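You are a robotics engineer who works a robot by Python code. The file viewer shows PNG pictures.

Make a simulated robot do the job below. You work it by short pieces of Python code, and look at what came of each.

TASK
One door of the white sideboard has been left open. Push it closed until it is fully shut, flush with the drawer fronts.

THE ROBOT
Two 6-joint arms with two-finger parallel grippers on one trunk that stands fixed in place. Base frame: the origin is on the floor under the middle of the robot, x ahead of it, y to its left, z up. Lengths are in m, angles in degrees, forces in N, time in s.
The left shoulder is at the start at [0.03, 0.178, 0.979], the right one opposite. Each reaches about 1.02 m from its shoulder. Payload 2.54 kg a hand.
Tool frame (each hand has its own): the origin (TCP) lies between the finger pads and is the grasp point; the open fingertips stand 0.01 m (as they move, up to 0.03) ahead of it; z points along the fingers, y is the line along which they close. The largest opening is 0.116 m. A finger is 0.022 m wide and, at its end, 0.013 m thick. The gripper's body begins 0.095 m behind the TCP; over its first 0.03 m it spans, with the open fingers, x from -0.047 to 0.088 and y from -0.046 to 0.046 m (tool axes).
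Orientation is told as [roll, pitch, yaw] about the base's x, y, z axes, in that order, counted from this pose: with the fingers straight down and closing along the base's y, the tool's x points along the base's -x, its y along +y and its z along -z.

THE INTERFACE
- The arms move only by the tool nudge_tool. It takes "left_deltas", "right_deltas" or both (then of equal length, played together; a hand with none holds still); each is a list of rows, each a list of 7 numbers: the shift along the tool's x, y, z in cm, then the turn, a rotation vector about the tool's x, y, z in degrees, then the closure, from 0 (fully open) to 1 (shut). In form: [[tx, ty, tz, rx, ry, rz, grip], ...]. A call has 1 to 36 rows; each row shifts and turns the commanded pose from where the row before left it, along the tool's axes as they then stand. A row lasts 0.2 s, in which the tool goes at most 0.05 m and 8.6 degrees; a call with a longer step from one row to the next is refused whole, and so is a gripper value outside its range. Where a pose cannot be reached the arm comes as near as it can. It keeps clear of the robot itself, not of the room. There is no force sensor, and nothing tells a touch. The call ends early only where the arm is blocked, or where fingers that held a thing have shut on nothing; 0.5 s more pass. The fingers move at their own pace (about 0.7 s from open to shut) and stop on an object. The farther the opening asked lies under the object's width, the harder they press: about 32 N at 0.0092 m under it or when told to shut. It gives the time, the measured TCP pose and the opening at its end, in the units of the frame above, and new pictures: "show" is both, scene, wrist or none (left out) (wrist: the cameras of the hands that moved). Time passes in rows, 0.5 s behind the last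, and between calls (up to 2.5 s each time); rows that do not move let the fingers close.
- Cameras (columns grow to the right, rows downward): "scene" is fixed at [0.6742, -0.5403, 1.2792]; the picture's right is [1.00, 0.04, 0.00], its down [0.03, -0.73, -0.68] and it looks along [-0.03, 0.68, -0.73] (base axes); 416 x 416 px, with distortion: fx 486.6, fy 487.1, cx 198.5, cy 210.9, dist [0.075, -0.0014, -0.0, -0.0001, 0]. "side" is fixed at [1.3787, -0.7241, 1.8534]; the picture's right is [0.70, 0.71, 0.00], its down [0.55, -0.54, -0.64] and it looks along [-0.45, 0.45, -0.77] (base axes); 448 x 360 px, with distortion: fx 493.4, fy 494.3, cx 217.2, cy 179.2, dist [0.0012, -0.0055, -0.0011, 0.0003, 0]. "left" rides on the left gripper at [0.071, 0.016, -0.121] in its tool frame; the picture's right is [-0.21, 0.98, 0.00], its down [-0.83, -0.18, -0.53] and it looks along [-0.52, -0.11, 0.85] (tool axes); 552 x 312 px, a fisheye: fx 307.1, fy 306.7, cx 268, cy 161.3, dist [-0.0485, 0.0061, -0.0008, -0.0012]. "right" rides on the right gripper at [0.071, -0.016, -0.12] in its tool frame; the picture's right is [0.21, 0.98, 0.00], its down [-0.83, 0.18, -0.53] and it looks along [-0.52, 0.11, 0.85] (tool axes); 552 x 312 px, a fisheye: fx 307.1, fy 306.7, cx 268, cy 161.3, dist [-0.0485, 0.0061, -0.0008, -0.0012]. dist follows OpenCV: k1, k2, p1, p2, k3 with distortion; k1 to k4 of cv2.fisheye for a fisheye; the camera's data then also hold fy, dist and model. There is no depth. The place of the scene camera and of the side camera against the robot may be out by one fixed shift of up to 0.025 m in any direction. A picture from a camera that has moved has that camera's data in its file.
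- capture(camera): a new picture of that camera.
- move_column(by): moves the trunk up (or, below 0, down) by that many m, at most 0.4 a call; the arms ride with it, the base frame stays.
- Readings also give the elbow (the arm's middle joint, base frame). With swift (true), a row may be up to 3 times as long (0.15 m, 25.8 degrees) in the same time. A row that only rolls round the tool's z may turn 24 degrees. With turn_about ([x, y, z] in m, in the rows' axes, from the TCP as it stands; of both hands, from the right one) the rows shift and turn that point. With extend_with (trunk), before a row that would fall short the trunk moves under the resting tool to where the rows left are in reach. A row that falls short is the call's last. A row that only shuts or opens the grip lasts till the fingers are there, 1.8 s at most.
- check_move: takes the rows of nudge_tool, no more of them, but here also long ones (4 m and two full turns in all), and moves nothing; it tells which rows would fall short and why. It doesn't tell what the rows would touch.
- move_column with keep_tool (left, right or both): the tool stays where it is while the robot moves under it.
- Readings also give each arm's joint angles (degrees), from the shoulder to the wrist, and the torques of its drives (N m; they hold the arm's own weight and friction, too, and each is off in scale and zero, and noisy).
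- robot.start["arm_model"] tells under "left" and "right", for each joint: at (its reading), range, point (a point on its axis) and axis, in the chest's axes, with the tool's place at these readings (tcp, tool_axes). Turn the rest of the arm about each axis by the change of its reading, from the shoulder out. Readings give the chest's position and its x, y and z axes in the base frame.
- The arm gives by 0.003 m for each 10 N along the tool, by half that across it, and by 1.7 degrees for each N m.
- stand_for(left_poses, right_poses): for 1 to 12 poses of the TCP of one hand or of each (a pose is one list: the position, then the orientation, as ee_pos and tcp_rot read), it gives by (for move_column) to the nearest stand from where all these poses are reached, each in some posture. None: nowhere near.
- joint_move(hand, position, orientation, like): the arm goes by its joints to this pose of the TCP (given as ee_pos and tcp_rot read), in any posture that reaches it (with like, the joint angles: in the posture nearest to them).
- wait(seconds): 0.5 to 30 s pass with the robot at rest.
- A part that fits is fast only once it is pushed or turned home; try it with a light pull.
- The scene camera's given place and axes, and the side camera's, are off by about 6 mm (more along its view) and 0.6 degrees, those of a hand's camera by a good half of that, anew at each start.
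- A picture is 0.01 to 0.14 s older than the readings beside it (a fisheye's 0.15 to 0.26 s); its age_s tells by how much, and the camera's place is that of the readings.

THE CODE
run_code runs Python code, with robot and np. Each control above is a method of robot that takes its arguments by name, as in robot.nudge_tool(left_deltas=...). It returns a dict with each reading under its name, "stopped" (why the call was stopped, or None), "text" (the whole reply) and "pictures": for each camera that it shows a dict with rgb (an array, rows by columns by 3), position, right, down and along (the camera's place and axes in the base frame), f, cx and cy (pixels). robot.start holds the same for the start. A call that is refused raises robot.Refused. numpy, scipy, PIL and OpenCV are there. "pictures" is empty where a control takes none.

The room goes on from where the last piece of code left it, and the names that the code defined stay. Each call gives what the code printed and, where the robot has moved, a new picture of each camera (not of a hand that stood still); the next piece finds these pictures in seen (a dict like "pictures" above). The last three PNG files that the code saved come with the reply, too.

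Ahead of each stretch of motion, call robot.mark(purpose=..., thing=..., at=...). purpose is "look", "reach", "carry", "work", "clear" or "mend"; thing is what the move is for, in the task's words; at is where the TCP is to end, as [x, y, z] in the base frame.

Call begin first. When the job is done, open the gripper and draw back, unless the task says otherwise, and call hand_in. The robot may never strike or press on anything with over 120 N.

Request:
begin()

```text
The code runs in /workdir/runs/start0.
t: 0.0
left_ee_pos: [0.5223, 0.2124, 0.8857]
left_tcp_rot: [-0.1, 0.0, 0.1]
left_opening: 0.1161
left_joint angles: [4.0, 19.4, 0.0, 123.3, 0.0, 89.9, -4.0]
left_joint torques: [-0.03, -16.91, -0.6, -10.26, -0.03, -0.13, 0.11]
left_elbow: [0.1464, 0.1865, 1.3136]
right_ee_pos: [0.5577, -0.2111, 0.8698]
right_tcp_rot: [0.1, 0.1, 0.0]
right_opening: 0.1159
right_joint angles: [3.6, 25.7, 0.0, 123.4, 0.0, 89.9, -3.6]
right_joint torques: [3.6, -24.44, -0.7, -12.0, -0.31, 0.09, -0.08]
right_elbow: [0.1833, -0.1836, 1.2985]
trunk travel left (down, up): [-0.027, 0.513]
chest position: [0.0042, -0.0011, 0.9772]
chest axes: [[1.0, 0.0, -0.0029], [0.0, 1.0, 0.0], [0.0029, 0.0, 1.0]]
at 0 s; pictures: scene, right, left, side
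```

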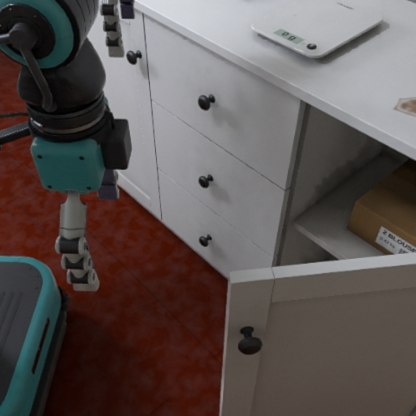

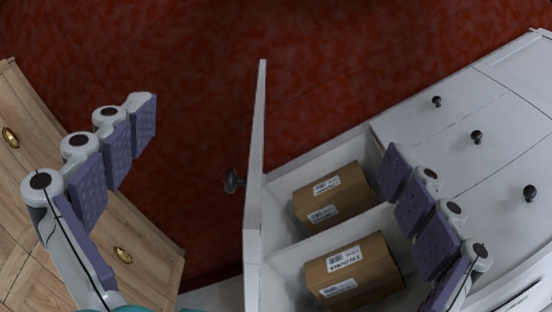

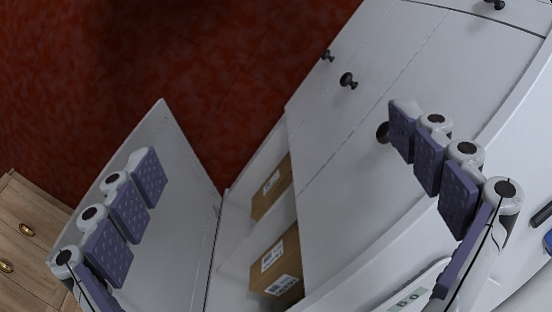

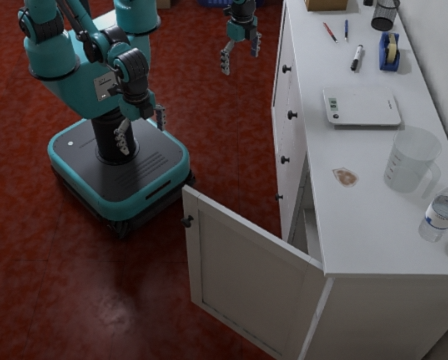

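```python
import cv2, json
from PIL import Image
S=robot.start
print(S.keys())
P=S['pictures']
for k,p in P.items():
    print(k,{a:b for a,b in p.items() if a!='rgb'})
print(S['arm_model'])
def save(name,rgb,s=3):
    Image.fromarray(np.asarray(rgb).astype(np.uint8)).resize((rgb.shape[1]*s,rgb.shape[0]*s),Image.BICUBIC).save(name)
for k in P: save(k+'0.png',P[k]['rgb'],3)
```

```text
dict_keys(['stopped', 'text', 't', 'left_ee_pos', 'left_tcp_rot', 'left_opening', 'left_joint angles', 'left_joint torques', 'left_elbow', 'right_ee_pos', 'right_tcp_rot', 'right_opening', 'right_joint angles', 'right_joint torques', 'right_elbow', 'trunk travel left (down, up)', 'chest position', 'chest axes', 'pictures', 'arm_model'])
scene {'position': array([ 0.6742, -0.5403,  1.2792]), 'right': array([0.9992, 0.041 , 0.    ]), 'down': array([ 0.03  , -0.7308, -0.6819]), 'along': array([-0.028 ,  0.6813, -0.7315]), 'f': 486.6, 'cx': 198.5, 'cy': 210.9, 'fy': 487.1, 'dist': array([ 0.075 , -0.0014, -0.    , -0.0001,  0.    ]), 'model': 'radial', 'age_s': 0.02}
right {'position': array([ 0.4873, -0.2267,  0.9915]), 'right': array([-2.144e-01,  9.767e-01,  8.000e-04]), 'down': array([0.8263, 0.1809, 0.5334]), 'along': array([ 0.5209,  0.1151, -0.8458]), 'f': 307.1, 'cx': 268.0, 'cy': 161.3, 'fy': 306.7, 'dist': array([-0.0485,  0.0061, -0.0008, -0.0012]), 'model': 'fisheye', 'age_s': 0.176}
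left {'position': array([0.4524, 0.2275, 1.0058]), 'right': array([ 0.2137,  0.9769, -0.0011]), 'down': array([ 0.8261, -0.18  ,  0.5341]), 'along': array([ 0.5215, -0.115 , -0.8455]), 'f': 307.1, 'cx': 268.0, 'cy': 161.3, 'fy': 306.7, 'dist': array([-0.0485,  0.0061, -0.0008, -0.0012]), 'model': 'fisheye', 'age_s': 0.179}
side {'position': array([ 1.3787, -0.7241,  1.8534]), 'right': array([0.7014, 0.7128, 0.    ]), 'down': array([ 0.5491, -0.5402, -0.6377]), 'along': array([-0.4546,  0.4473, -0.7703]), 'f': 493.4, 'cx': 217.2, 'cy': 179.2, 'fy': 494.3, 'dist': array([ 0.0012, -0.0055, -0.0011,  0.0003,  0.    ]), 'model': 'radial', 'age_s': 0.032}
{'left': {'at': [4.0, 19.44, 0.0, 123.25, 0.0, 89.88, -4.0], 'range': [[-129.0, 129.0], [-52.0, 84.0], [0.0, 0.0], [28.0, 167.0], [-164.0, 164.0], [-115.0, 115.0], [-172.0, 172.0]], 'point': [[0.0276, 0.1781, -0.1624], [0.0271, 0.1781, 0.0014], [0.0621, 0.1806, 0.1015], [0.1436, 0.1863, 0.3352], [0.4164, 0.2054, 0.157], [0.5161, 0.2124, 0.1573], [0.5165, 0.2124, 0.0923]], 'axis': [[-0.0029, 0.0, 1.0], [0.0, 0.0, 0.0], [0.0, 0.0, 0.0], [0.0, 0.0, 0.0], [-0.9976, -0.0697, -0.0029], [-0.0697, 0.9976, -0.0003], [-0.005, -0.0001, 1.0]], 'slides': [False, False, False, False, False, False, False], 'tcp': [0.5174, 0.2124, -0.0877], 'tool_axes': [[-1.0, 0.0, -0.005], [0.0, 1.0, 0.0001], [0.005, 0.0001, -1.0]]}, 'right': {'at': [3.59, 25.71, 0.0, 123.36, 0.0, 89.88, -3.59], 'range': [[-129.0, 129.0], [-52.0, 84.0], [0.0, 0.0], [28.0, 167.0], [-164.0, 164.0], [-115.0, 115.0], [-172.0, 172.0]], 'point': [[0.0276, -0.1781, -0.1624], [0.0271, -0.1781, 0.0014], [0.0728, -0.181, 0.0971], [0.1793, -0.1877, 0.3204], [0.4519, -0.2048, 0.1417], [0.5517, -0.2111, 0.142], [0.552, -0.2111, 0.077]], 'axis': [[0.0029, 0.0, -1.0], [0.0, 0.0, 0.0], [0.0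, 0.0, 0.0], [0.0, 0.0, 0.0], [0.998, -0.0627, 0.0029], [0.0627, 0.998, 0.0002], [0.0049, -0.0001, -1.0]], 'slides': [False, False, False, False, False, False, False], 'tcp': [0.5529, -0.2111, -0.103], 'tool_axes': [[-1.0, 0.0, -0.0049], [0.0, 1.0, -0.0001], [0.0049, -0.0001, -1.0]]}}
at 0 s; pictures: right0.png, left0.png, side0.png
```

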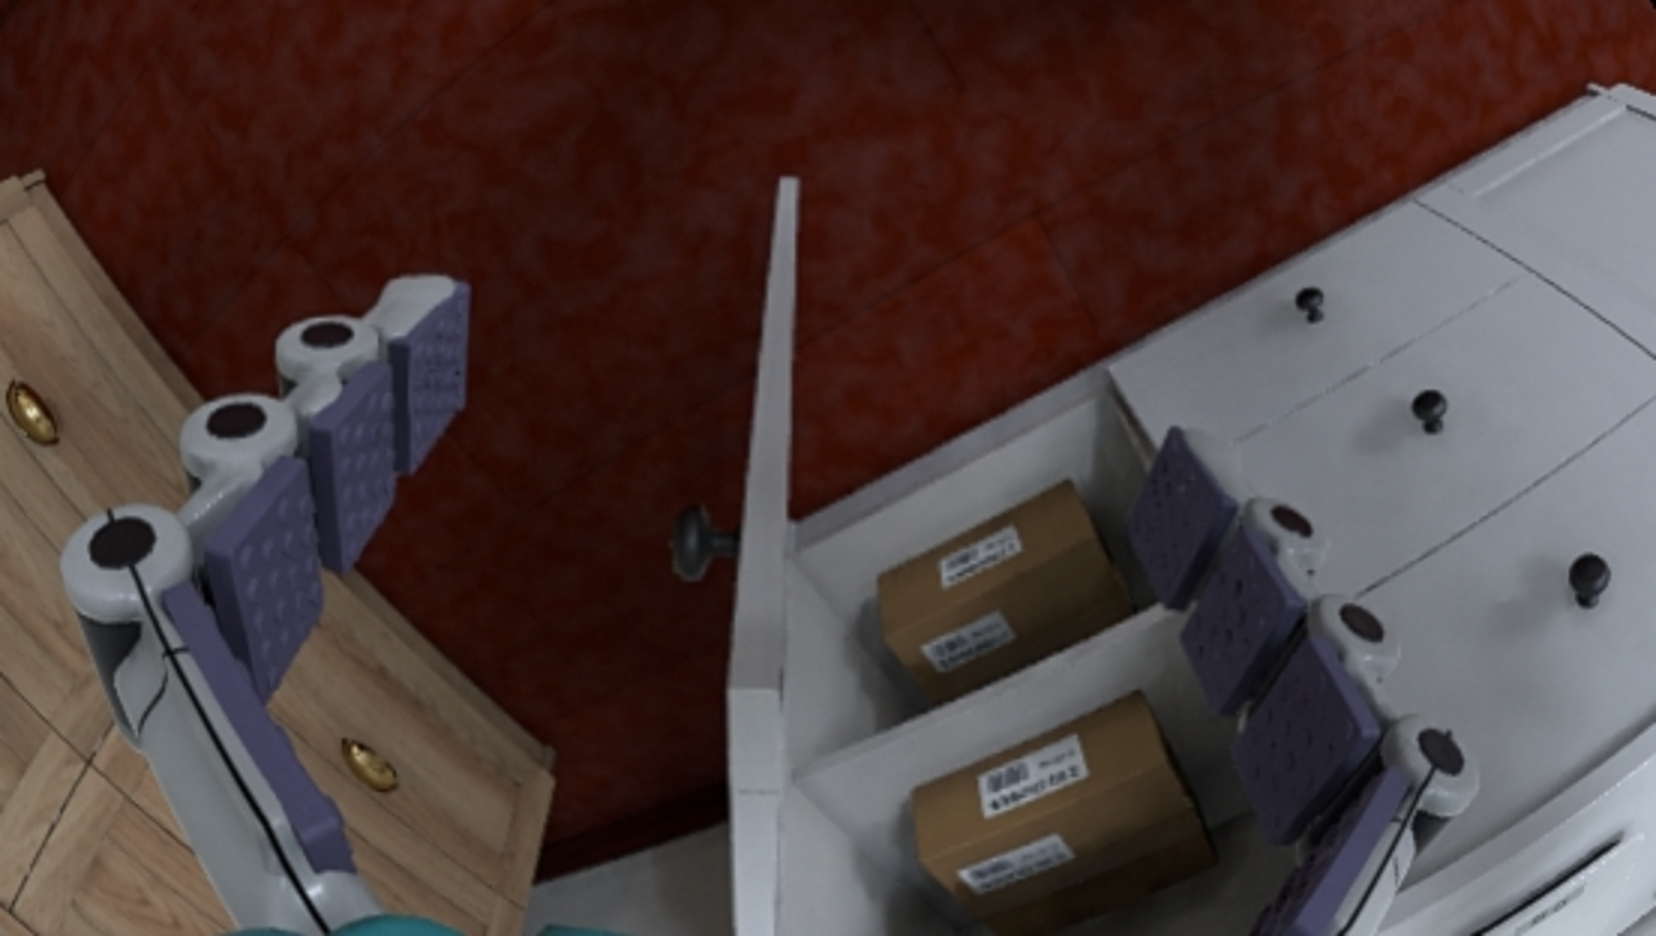

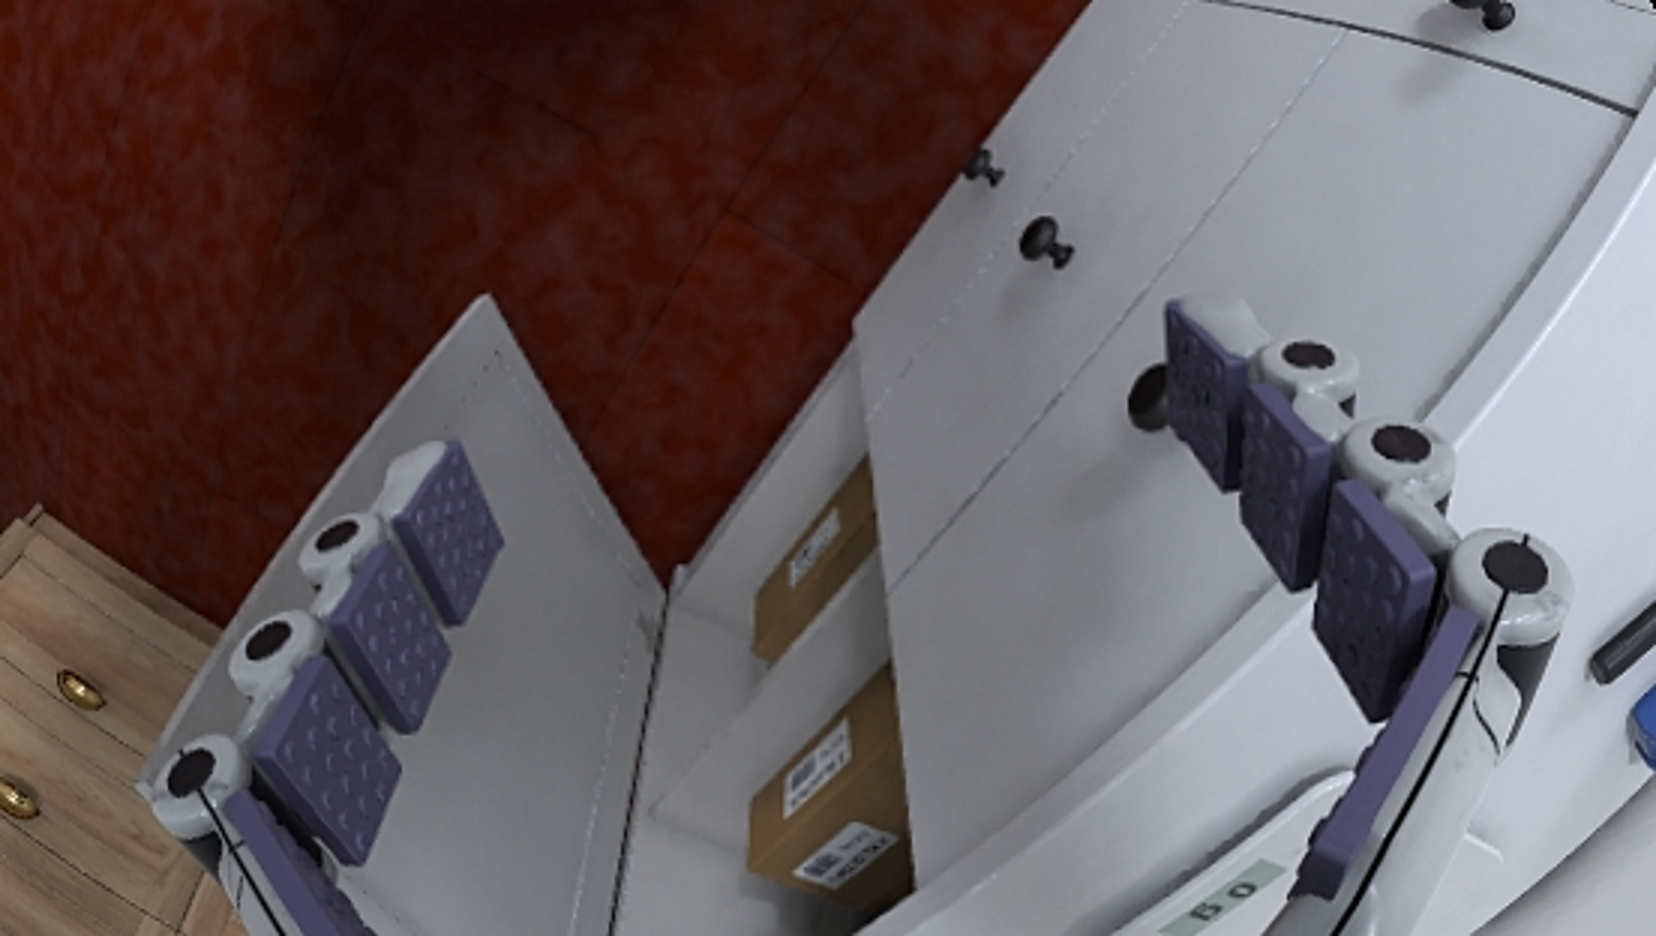

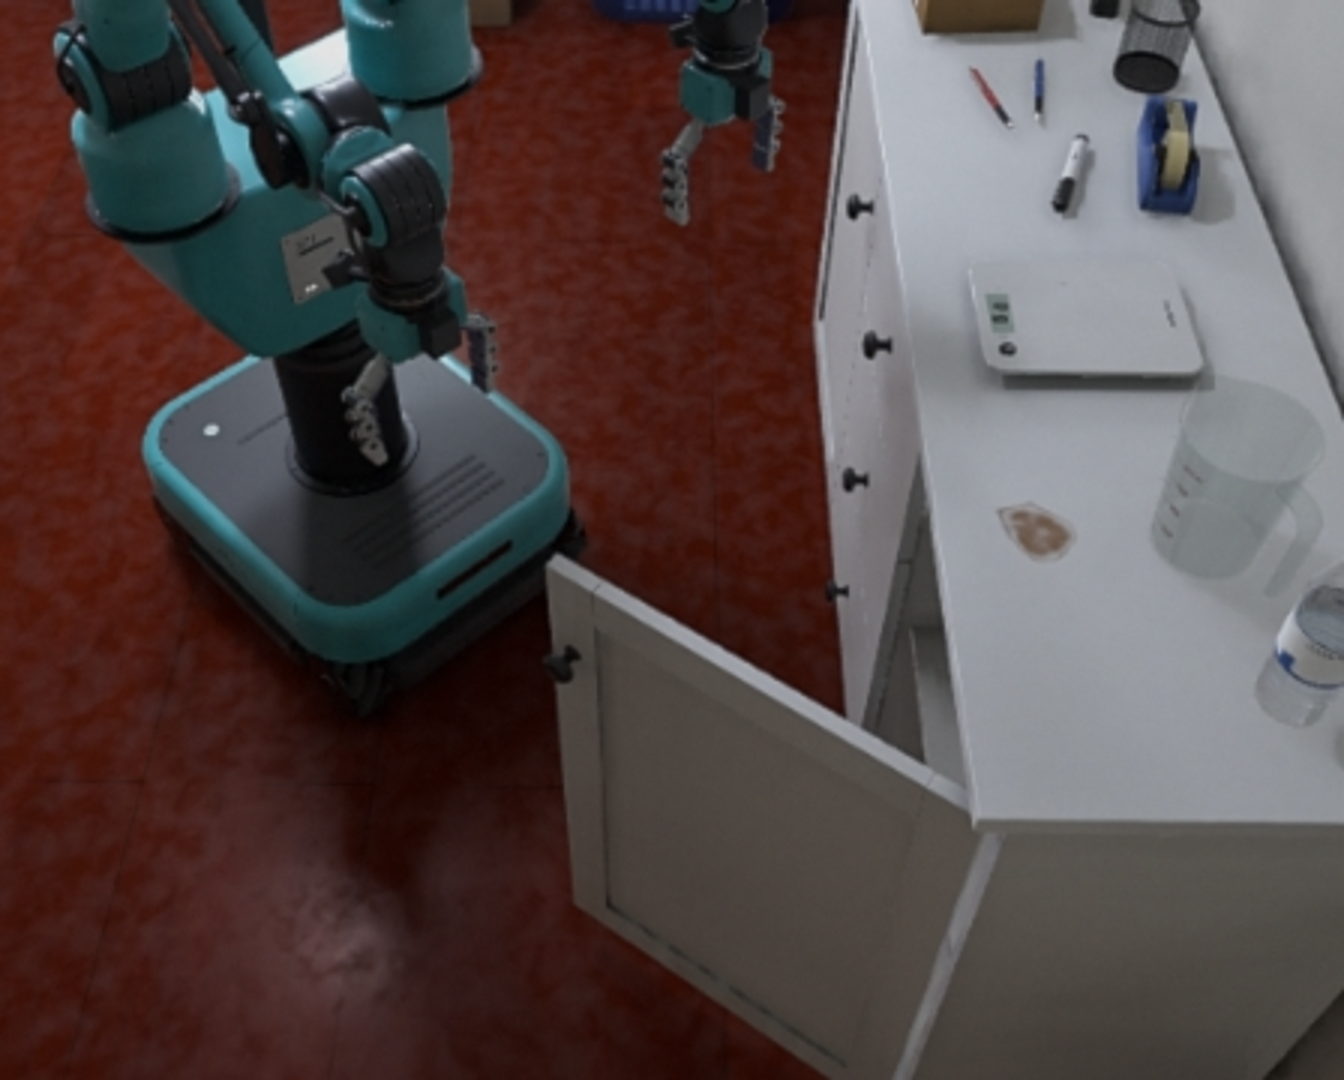

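View /workdir/runs/start0/scene0.png

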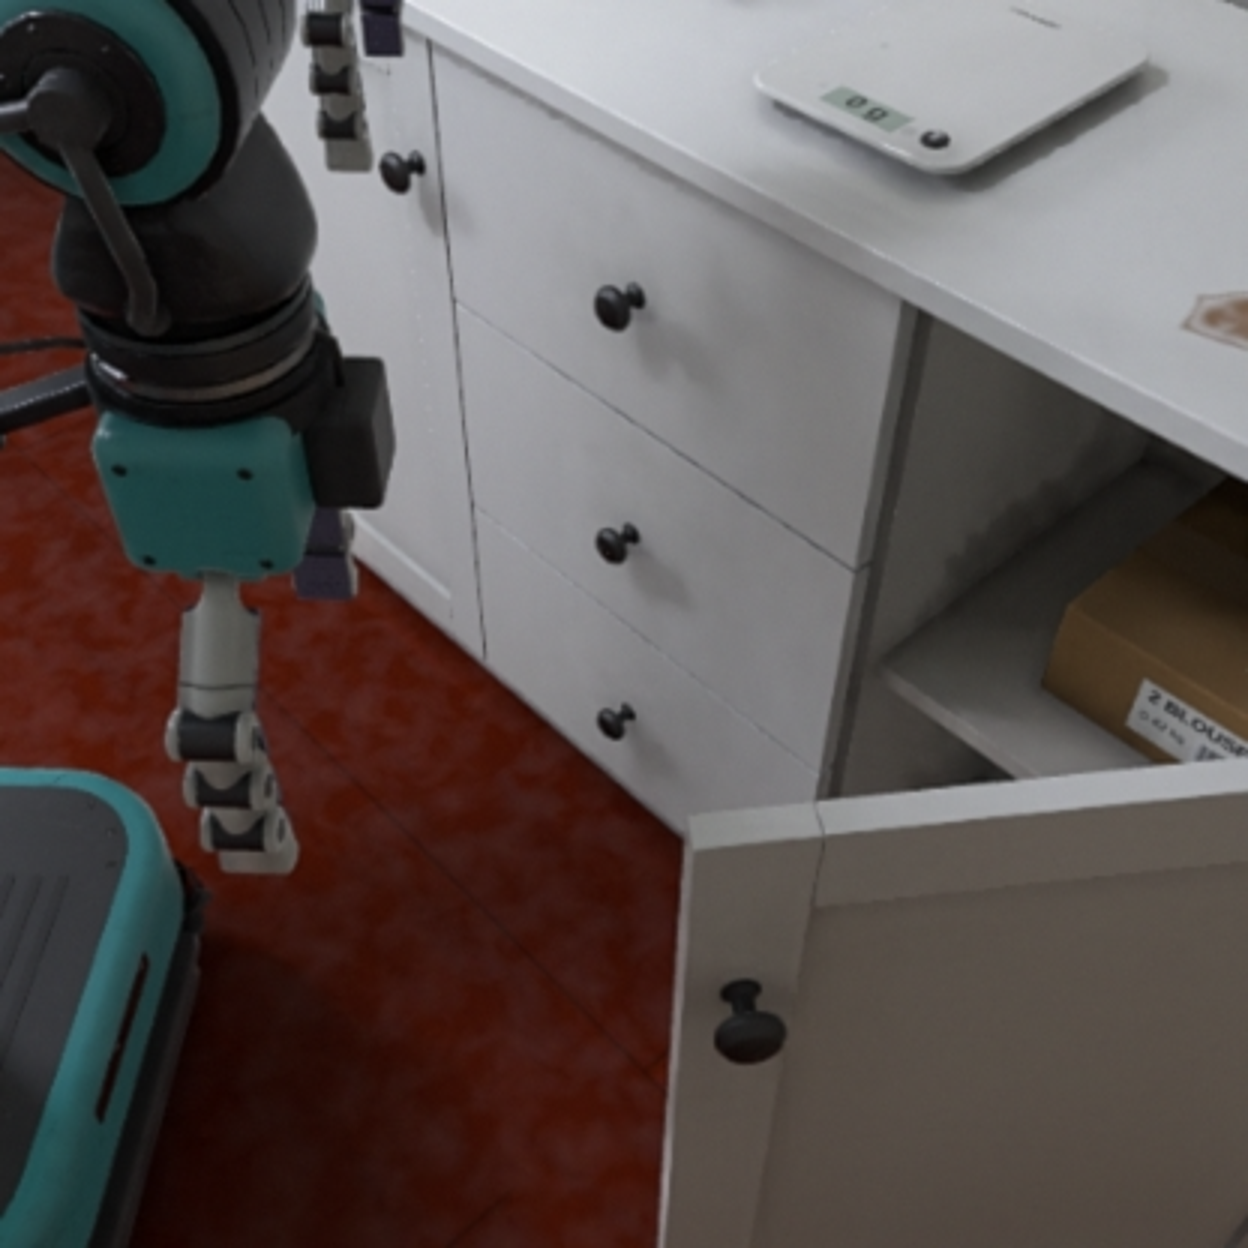

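```python
from scipy.optimize import least_squares
from scipy.spatial.transform import Rotation as Rot
def Kof(p): return np.array([[p['f'],0,p['cx']],[0,p['fy'],p['cy']],[0,0,1.]])
def Rof(p):
    M=np.array([p['right'],p['down'],p['along']]).T
    u,s,vt=np.linalg.svd(M); return u@vt
def ray(p,uv):
    pt=np.array([[uv]],float)
    if p['model']=='fisheye': n=cv2.fisheye.undistortPoints(pt,Kof(p),np.array(p['dist']))[0,0]
    else: n=cv2.undistortPoints(pt,Kof(p),np.array(p['dist']))[0,0]
    d=Rof(p)@np.array([n[0],n[1],1]); return np.array(p['position']),d/np.linalg.norm(d)
def proj(p,X):
    X=np.atleast_2d(X).astype(float)
    c=(X-p['position'])@Rof(p)
    if p['model']=='fisheye':
        r=np.hypot(c[:,0],c[:,1]); th=np.arctan2(r,c[:,2]); k=p['dist']
        td=th*(1+k[0]*th**2+k[1]*th**4+k[2]*th**6+k[3]*th**8)
        return np.c_[p['f']*td*c[:,0]/r+p['cx'],p['fy']*td*c[:,1]/r+p['cy']]
    return cv2.projectPoints(c.reshape(-1,1,3),np.zeros(3),np.zeros(3),Kof(p),np.array(p['dist']))[0][:,0]
def tri(obs):
    A=np.zeros((3,3));b=np.zeros(3)
    rs=[ray(p,uv) for p,uv in obs]
    for o,d in rs:
        M=np.eye(3)-np.outer(d,d);A+=M;b+=M@o
    X=np.linalg.solve(A,b)
    return X,[round(float(np.linalg.norm(np.cross(X-o,d))),4) for o,d in rs]
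def f3(uv,s=3): return ((uv[0]+.5)/s-.5,(uv[1]+.5)/s-.5)
feat={
'doorTopOut':dict(scene=(692,848),right=(729,689),side=(547,567)),
'doorTopIn':dict(scene=(689,817),right=(781,689),side=(558,556)),
'doorBotOut':dict(right=(780,178),side=(575,903)),
'doorBotIn':dict(right=(798,178),left=(489,295)),
'doorKnob':dict(scene=(750,1035),right=(690,543),side=(557,668)),
'k1':dict(scene=(612,307),right=(1589,574),side=(871,345)),
'k2':dict(scene=(611,545),right=(1429,406),side=(848,480),left=(1039,238)),
'k3':dict(scene=(611,723),right=(1309,300),side=(831,592),left=(979,165)),
'kL':dict(scene=(395,172),side=(853,206)),
'drBR':dict(right=(1110,369),left=(854,322)),
'dr12R':dict(scene=(857,571),left=(888,592)),
'dr12L':dict(scene=(455,299),left=(1348,29)),
'dr23R':dict(scene=(819,777),left=(868,418)),
'drBL':dict(scene=(485,660),right=(1415,201)),
'seamOut':dict(scene=(824,835),right=(732,791),side=(594,597)),
}
for k,v in feat.items():
    X,e=tri([(P[c],f3(uv)) for c,uv in v.items()]); print(k,X.round(4),e)
def crop(name,rgb,box,s=8,g=1.0):
    x0,y0,x1,y1=box
    im=np.asarray(rgb)[y0:y1,x0:x1].astype(float)
    im=(255*(im/255)**g).astype(np.uint8)
    Image.fromarray(im).resize(((x1-x0)*s,(y1-y0)*s),Image.BICUBIC).save(name)
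crop('c1.png',P['side']['rgb'],(260,220,380,360),8,0.8)
crop('c2.png',P['left']['rgb'],(170,160,290,312),7,0.8)
```

```text
doorTopOut [ 0.7001 -0.1992  0.7823] [0.0033, 0.0065, 0.0042]
doorTopIn [ 0.698  -0.1828  0.7812] [0.0029, 0.0064, 0.0038]
doorBotOut [ 0.6985 -0.2011  0.0881] [0.0047, 0.0047]
doorBotIn [ 0.6985 -0.1873  0.0829] [0.0045, 0.0045]
doorKnob [ 0.7295 -0.2198  0.669 ] [0.0027, 0.0062, 0.0036]
k1 [0.6482 0.3532 0.6622] [0.0032, 0.0053, 0.0025]
k2 [0.6488 0.3426 0.4352] [0.0037, 0.0063, 0.0035, 0.002]
k3 [0.6498 0.3422 0.2024] [0.0041, 0.007, 0.0025, 0.0019]
kL [0.4673 0.5316 0.6669] [0.0014, 0.0014]
drBR [0.8226 0.198  0.0906] [0.0037, 0.0037]
dr12R [0.8252 0.2012 0.5528] [0.0032, 0.0032]
dr12L [0.5091 0.5124 0.5598] [0.0015, 0.0015]
dr23R [0.8254 0.2011 0.3167] [0.0021, 0.0021]
drBL [0.5021 0.5508 0.0531] [0.0042, 0.0042]
seamOut [ 0.7548 -0.1898  0.7804] [0.004, 0.0059, 0.0034]
at 0 s; pictures: c1.png, c2.png
```

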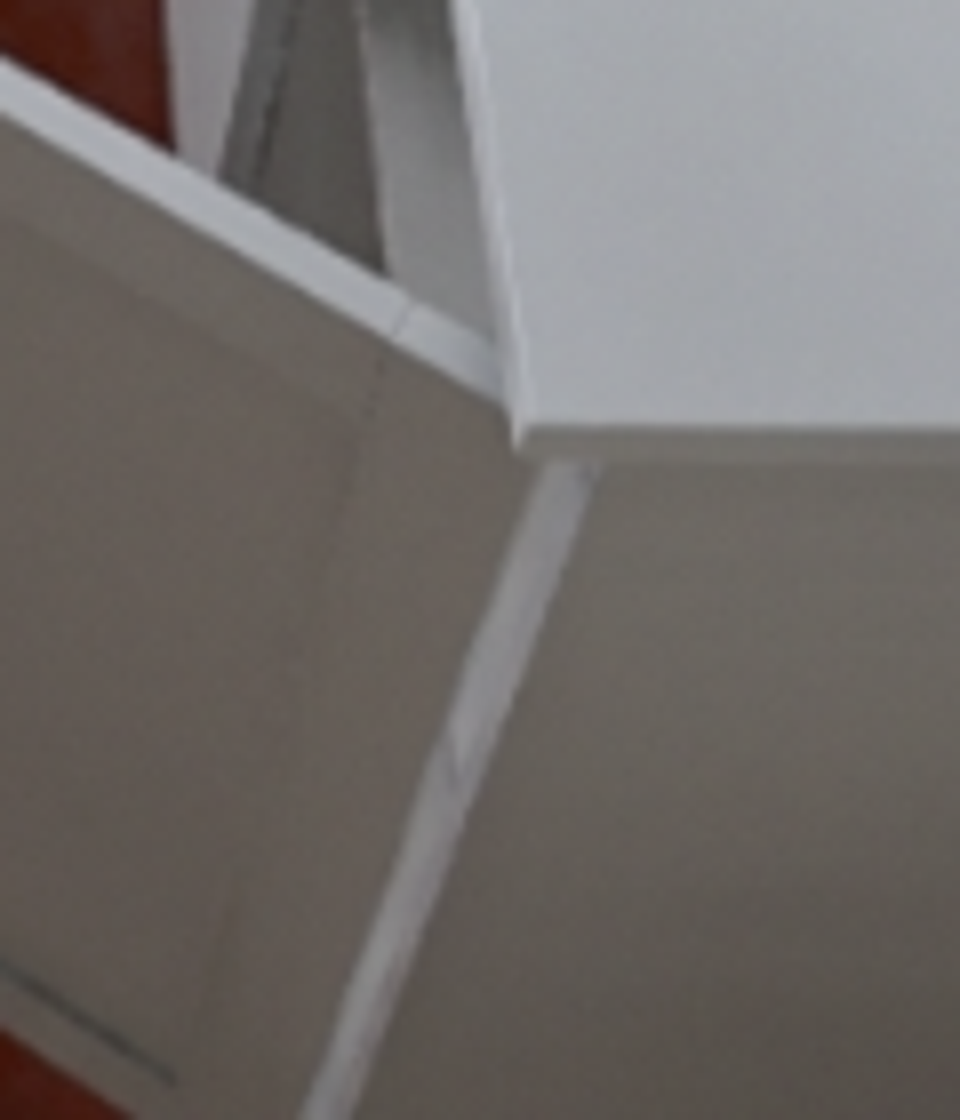

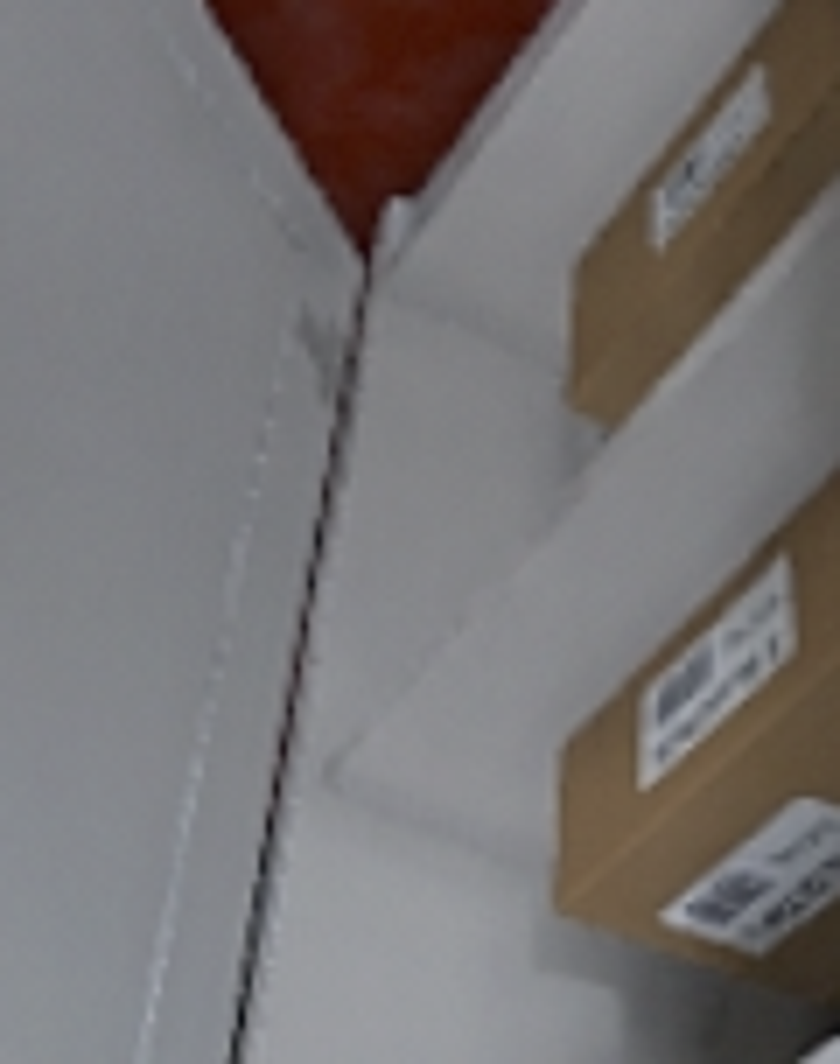

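```python
def adj(p,d):
    q=dict(p); R=Rot.from_rotvec(d[3:6]).as_matrix()@Rof(p)
    q['position']=np.array(p['position'])+d[:3]; q['right'],q['down'],q['along']=R.T; return q
feat['hingeBotIn']=dict(left=((170+366/7)*3,(160+264/7)*3))
feat['seam2Out']=dict(side=((260+392/8)*3,(220+338/8)*3))
feat['seam2In']=dict(side=((260+414/8)*3,(220+299/8)*3))
feat['seamIn']=dict(scene=(815,803),right=(781,792))
feat['topCorner']=dict(side=((260+526/8)*3,(220+427/8)*3))
feat['drTR']=dict(scene=(902,300))
feat['drTL']=dict(scene=(429,40))
feat['dr23L']=dict(scene=(473,506),left=(1193,0),right=(1527,275))
names=['ox','oy','phi','W','ang','zt','zb','z12','z23','kd','kz1','kz2','kz3','dkr','dkz','t','st','hn']
x0=np.array([.825,.201,-.78,.445,.95,.782,.085,.553,.317,.025,.665,.435,.2,.028,.669,.018,.055,.018])
def model(x):
    m=dict(zip(names,x))
    O=np.array([m['ox'],m['oy'],0]);u=np.array([np.cos(m['phi']),np.sin(m['phi']),0]);n=np.array([-u[1],u[0],0]);Z=np.array([0,0,1.])
    W=m['W'];t=m['t']
    H=O+u*(W)+n*m['hn']   # inner hinge-side corner
    a=m['phi']+m['ang'];du=np.array([np.cos(a),np.sin(a),0]);dn=np.array([-du[1],du[0],0])
    D=lambda r,d,z:H-du*r-dn*d+Z*z
    C=lambda a,d,z:O+u*a-n*d+Z*z
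    Wd=W-.003
    return dict(doorTopOut=D(Wd,t,m['zt']),doorTopIn=D(Wd,0,m['zt']),doorBotOut=D(Wd,t,m['zb']),doorBotIn=D(Wd,0,m['zb']),
      doorKnob=D(Wd-m['dkr'],t+m['kd'],m['dkz']),k1=C(-Wd/2,m['kd'],m['kz1']),k2=C(-Wd/2,m['kd'],m['kz2']),k3=C(-Wd/2,m['kd'],m['kz3']),
      kL=C(-W-m['dkr'],m['kd'],m['dkz']),drBR=C(0,0,m['zb']),dr12R=C(0,0,m['z12']),dr12L=C(-W+.0015,0,m['z12']),dr23R=C(0,0,m['z23']),dr23L=C(-W+.0015,0,m['z23']),drBL=C(-W+.0015,0,m['zb']),
      seamOut=D(Wd-m['st'],t,m['zt']),seamIn=D(Wd-m['st'],0,m['zt']),hingeBotIn=D(0,0,m['zb']),seam2Out=D(m['st'],t,m['zt']),seam2In=D(m['st'],0,m['zt']),H=H,u=u,n=n,O=O)
cams=['scene','side','left','right']
def res(v):
    x=v[:len(names)];M=model(x);d=v[len(names):-3].reshape(4,6);sh=v[-3:]
    Q={c:adj(P[c],d[i]+(np.r_[sh,0,0,0] if i<2 else 0)) for i,c in enumerate(cams)}
    r=[]
    for k,o in feat.items():
        if k not in M: continue
        for c,uv in o.items(): r+=list((proj(Q[c],M[k])[0]-f3(uv))/.5)
    for i in range(4):
        s=1 if i<2 else .55
        r+=list(d[i,:3]/(.005*s))+list(d[i,3:]/np.radians(.45*s))
    r+=list(sh/.012)
    r.append((x[-1]-x[-3])/.004)
    return np.array(r)
sol=least_squares(res,np.r_[x0,np.zeros(27)],loss='soft_l1')
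cov=np.linalg.inv(sol.jac.T@sol.jac);sd=np.sqrt(np.diag(cov))
for n_,a,b in zip(names,sol.x,sd): print(n_,round(a,4),round(b,4))
print(sol.x[len(names):-3].reshape(4,6).round(4),sol.x[-3:].round(4))
print(np.round(sol.fun,1))
M=model(sol.x[:len(names)])
for k in M: print(k,M[k].round(4))
dd=sol.x[len(names):-3].reshape(4,6).copy(); dd[:2,:3]+=sol.x[-3:]
Q={c:adj(P[c],dd[i]) for i,c in enumerate(cams)}
def onz(p,uv,z):
    o,d=ray(p,uv);return o+d*(z-o[2])/d[2]
for uv in [(977,820),(920,420),(860,0)]:
    X=onz(Q['side'],f3(uv),.805);print('top',X.round(3),((X-M['O'])@M['u']).round(3),((X-M['O'])@M['n']).round(3))
for uv in [(40,172),(553,750)]:
    print('wood',onz(Q['right'],f3(uv),0).round(3))
```

```text
ox 0.8242 0.0041
oy 0.2005 0.0035
phi -0.7899 0.0038
W 0.452 0.0039
ang 0.9449 0.0043
zt 0.7796 0.0032
zb 0.0842 0.0085
z12 0.5459 0.0045
z23 0.3095 0.0065
kd 0.0247 0.0007
kz1 0.6631 0.0037
kz2 0.4288 0.0055
kz3 0.1954 0.0075
dkr 0.0259 0.0009
dkz 0.6655 0.0041
t 0.0161 0.0006
st 0.0535 0.0008
hn 0.0012 0.0022
[[ 0.006   0.003   0.0002  0.0036  0.0064  0.0025]
 [-0.0057 -0.0066 -0.0016  0.004   0.0016 -0.0074]
 [-0.0016  0.002   0.0005 -0.0031  0.0023  0.0004]
 [ 0.0016 -0.0013 -0.0001  0.001  -0.0031  0.0021]] [ 0.0004 -0.0107 -0.0095]
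[ 1.4 -0.1  1.8 -0.1  0.5 -0.7 -0.7 -1.   0.1  1.6  0.4 -0.7  0.2  0.2
  0.9  2.2 -1.1  0.8 -0.5  0.1 -0.4  0.5  0.5  0.2  1.2  0.4 -0.5  0.3
  0.1  0.1 -0.9 -0.5 -0.1  0.5  0.6 -0.1  0.5 -0.3  0.3 -0.3 -0.2  0.8
  1.  -0.1  0.4 -0.6  0.3 -0.9  1.4 -1.8 -0.5  0.3 -0.1 -0.5  1.8 -1.
 -3.4 -1.1  0.1 -0.1 -0.3  0.8 -0.1  0.5 -1.2 -1.4  0.4  0.3  1.7  0.1
 -0.6  2.   0.2  0.3 -0.9 -1.1 -0.2 -2.6 -4.8  1.4 -1.9  1.1 -1.   1.7
  0.5  0.4 -4.3 -0.3  0.4  0.  -1.1  0.   0.1 -2.   1.2  0.6  0.   0.5
  0.8  0.3 -1.1 -1.3 -0.3  0.5  0.2 -0.9 -0.6  0.7  0.2 -0.7  0.5  0.1
  0.6 -0.5 -0.   0.2 -0.7  0.5  0.  -0.9 -0.8 -3.7]
doorTopOut [ 0.7021 -0.2049  0.7796]
doorTopIn [ 0.6996 -0.189   0.7796]
doorBotOut [ 0.7021 -0.2049  0.0842]
doorBotIn [ 0.6996 -0.189   0.0842]
doorKnob [ 0.7315 -0.2253  0.6655]
k1 [0.6486 0.3426 0.6631]
k2 [0.6486 0.3426 0.4288]
k3 [0.6486 0.3426 0.1954]
kL [0.4702 0.5226 0.6655]
drBR [0.8242 0.2005 0.0842]
dr12R [0.8242 0.2005 0.5459]
dr12L [0.5071 0.5205 0.5459]
dr23R [0.8242 0.2005 0.3095]
dr23L [0.5071 0.5205 0.3095]
drBL [0.5071 0.5205 0.0842]
seamOut [ 0.7549 -0.1967  0.7796]
seamIn [ 0.7524 -0.1807  0.7796]
hingeBotIn [ 1.1432 -0.1197  0.0842]
seam2Out [ 1.0929 -0.1438  0.7796]
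seam2In [ 1.0904 -0.1279  0.7796]
H [ 1.1432 -0.1197  0.    ]
u [ 0.7039 -0.7103  0.    ]
n [0.7103 0.7039 0.    ]
O [0.8242 0.2005 0.    ]
top [ 1.147 -0.151  0.805] 0.477 -0.018
top [0.84  0.164 0.805] 0.037 -0.015
top [0.305 0.711 0.805] -0.728 -0.009
wood [ 0.818 -1.287  0.   ]
wood [ 1.713 -0.391  0.   ]
at 0 s; pictures: none, as the robot has not moved
```

```python
from scipy.spatial.transform import Slerp
R0=np.diag([-1.,1,-1])
def Rrpy(r): return Rot.from_euler('xyz',r,degrees=True).as_matrix()@R0
def rpy(R): return Rot.from_matrix(R@R0.T).as_euler('xyz',degrees=True)
def Rtool(az,p):
    az,p=np.radians([az,p]);z=np.array([np.cos(p)*np.cos(az),np.cos(p)*np.sin(az),-np.sin(p)]);y=np.array([-np.sin(az),np.cos(az),0])
    return np.c_[np.cross(y,z),y,z]
def rows(p,R,poses,grips):
    out=[]
    for (q,Rq),g in zip(poses,grips):
        out.append([*(R.T@(q-p)*100),*Rot.from_matrix(R.T@Rq).as_rotvec(degrees=True),g]);p,R=q,Rq
    return [[float(v) for v in r] for r in out]
O,u,n=M['O'],M['u'],M['n'];phi=sol.x[2];Z=np.array([0,0,1.])
ang0=np.degrees(sol.x[4])
# pivot that takes the open door's outer free corner to its shut place
A0=M['doorTopOut'][:2];A1=(O+u*.003)[:2]
a=np.radians(ang0);R2=np.array([[np.cos(a),-np.sin(a)],[np.sin(a),np.cos(a)]])
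Hp=np.r_[np.linalg.solve(np.eye(2)-R2,A0-R2@A1),0];print('pivot',Hp,(Hp-O)@u,(Hp-O)@n)
def Rz(d): return Rot.from_euler('z',d,degrees=True).as_matrix()
C1=O+u*.040+Z*.738
L=.028
def pushpose(th,off=0):
    c=Hp+Rz(th)@(C1-Hp)-Rz(th)@n*off
    R=Rtool(44.7+th*.55,32)
    return c-R@np.array([-.011,0,L]),R
pA,RA=pushpose(ang0,.035);print(pA,rpy(RA))
p0=np.array(S['right_ee_pos']);Rs=Rrpy(S['right_tcp_rot'])
N=16
sl=Slerp([0,1],Rot.from_matrix([Rs,RA]))
def ease(N,r=.25):
    t=(np.arange(N)+.5)/N;v=np.minimum(1,np.minimum(t,1-t)/r);return np.cumsum(v)/v.sum()
c1=np.array([.675,-.30,.79])
reach=[((1-s)**2*p0+2*s*(1-s)*c1+s*s*pA,sl(min(s,1)).as_matrix()) for s in ease(N)]
r1=rows(p0,Rs,reach,[min(1,(i+1)/8) for i in range(N)])
for (q,R),r in zip(reach,r1): print(q.round(3),(q+R[:,2]*.03).round(3),np.linalg.norm(r[:3]).round(2),np.linalg.norm(r[3:6]).round(2))
arc=[pushpose(t) for t in np.linspace(ang0,-1.5,14)]
print(robot.check_move(right_deltas=r1+rows(pA,RA,arc,[1]*14))['text'])
print(arc[-1][0])
```

```text
pivot [ 1.15879099 -0.12478299  0.        ] 0.46660218244454 0.008652253917373957
[ 0.73613053 -0.2622793   0.74350921] [ 6.36110936e-15 -5.80000000e+01  7.44767458e+01]
[ 0.56  -0.213  0.868] [ 0.56  -0.213  0.838] 0.35 0.96
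[ 0.567 -0.218  0.863] [ 0.568 -0.217  0.833] 1.03 2.87
[ 0.579 -0.227  0.855] [ 0.581 -0.225  0.825] 1.66 4.78
[ 0.595 -0.237  0.844] [ 0.599 -0.234  0.815] 2.21 6.69
[ 0.613 -0.248  0.832] [ 0.618 -0.242  0.803] 2.38 7.65
[ 0.63  -0.256  0.82 ] [ 0.637 -0.248  0.792] 2.22 7.65
[ 0.646 -0.263  0.809] [ 0.654 -0.253  0.782] 2.08 7.65
[ 0.661 -0.268  0.798] [ 0.67  -0.256  0.772] 1.94 7.65
[ 0.675 -0.272  0.788] [ 0.685 -0.257  0.764] 1.81 7.65
[ 0.689 -0.273  0.778] [ 0.699 -0.256  0.755] 1.69 7.65
[ 0.702 -0.273  0.769] [ 0.711 -0.254  0.748] 1.6 7.65
[ 0.714 -0.271  0.76 ] [ 0.723 -0.25   0.74 ] 1.52 7.65
[ 0.724 -0.268  0.753] [ 0.732 -0.246  0.735] 1.28 6.69
[ 0.731 -0.265  0.747] [ 0.738 -0.241  0.731] 0.9 4.78
[ 0.735 -0.263  0.744] [ 0.742 -0.239  0.728] 0.54 2.87
[ 0.736 -0.262  0.744] [ 0.743 -0.238  0.728] 0.18 0.96
every row is in reach
[0.83890632 0.15955163 0.74350921]
at 0 s; pictures: scene, side
```

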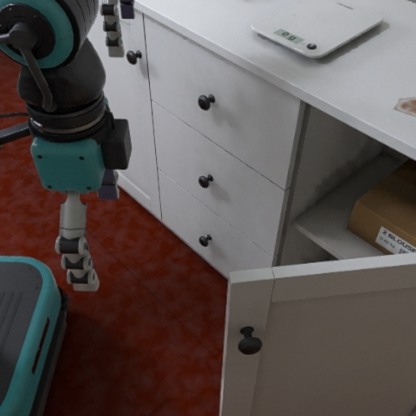

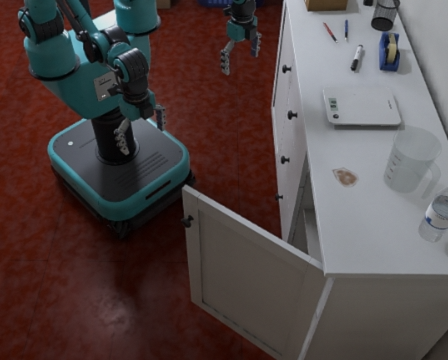

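```python
robot.mark(purpose='reach',thing='open door of the white sideboard',at=[float(v) for v in pA])
r=robot.nudge_tool(right_deltas=r1,show='both');print(r['text'])
rA=r
PA={c:robot.capture(camera=c)['pictures'][c] for c in cams}
save('a_scene.png',PA['scene']['rgb']);save('a_right.png',PA['right']['rgb']);save('a_left.png',PA['left']['rgb']);crop('a_side.png',PA['side']['rgb'],(110,140,250,260),8,.8)
```

```text
t: 4.4
left_ee_pos: [0.5228, 0.212, 0.8849]
left_tcp_rot: [-0.1, 0.1, 0.1]
left_opening: 0.1161
left_joint angles: [4.0, 19.4, 0.0, 123.3, 0.0, 89.9, -4.0]
left_joint torques: [-0.1, -16.92, -0.7, -10.67, -0.02, -0.09, 0.07]
left_elbow: [0.1464, 0.1865, 1.3136]
right_ee_pos: [0.7362, -0.2633, 0.7451]
right_tcp_rot: [-0.1, -57.8, 74.4]
right_opening: 0.0
right_joint angles: [23.7, 74.9, 0.0, 125.8, 57.6, 96.6, -94.5]
right_joint torques: [3.52, -37.03, -1.12, -11.66, 1.52, 0.14, -0.1]
right_elbow: [0.3437, -0.3163, 1.0722]
right joints allow a turn about the tool's z of: [260.0, -70.0]
trunk travel left (down, up): [-0.027, 0.513]
chest position: [0.0026, -0.0003, 0.9777]
chest axes: [[1.0, 0.0, -0.0035], [0.0, 1.0, 0.0007], [0.0035, -0.0007, 1.0]]
at 4 s; pictures: scene, right, side, a_right.png, a_left.png, a_side.png
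```

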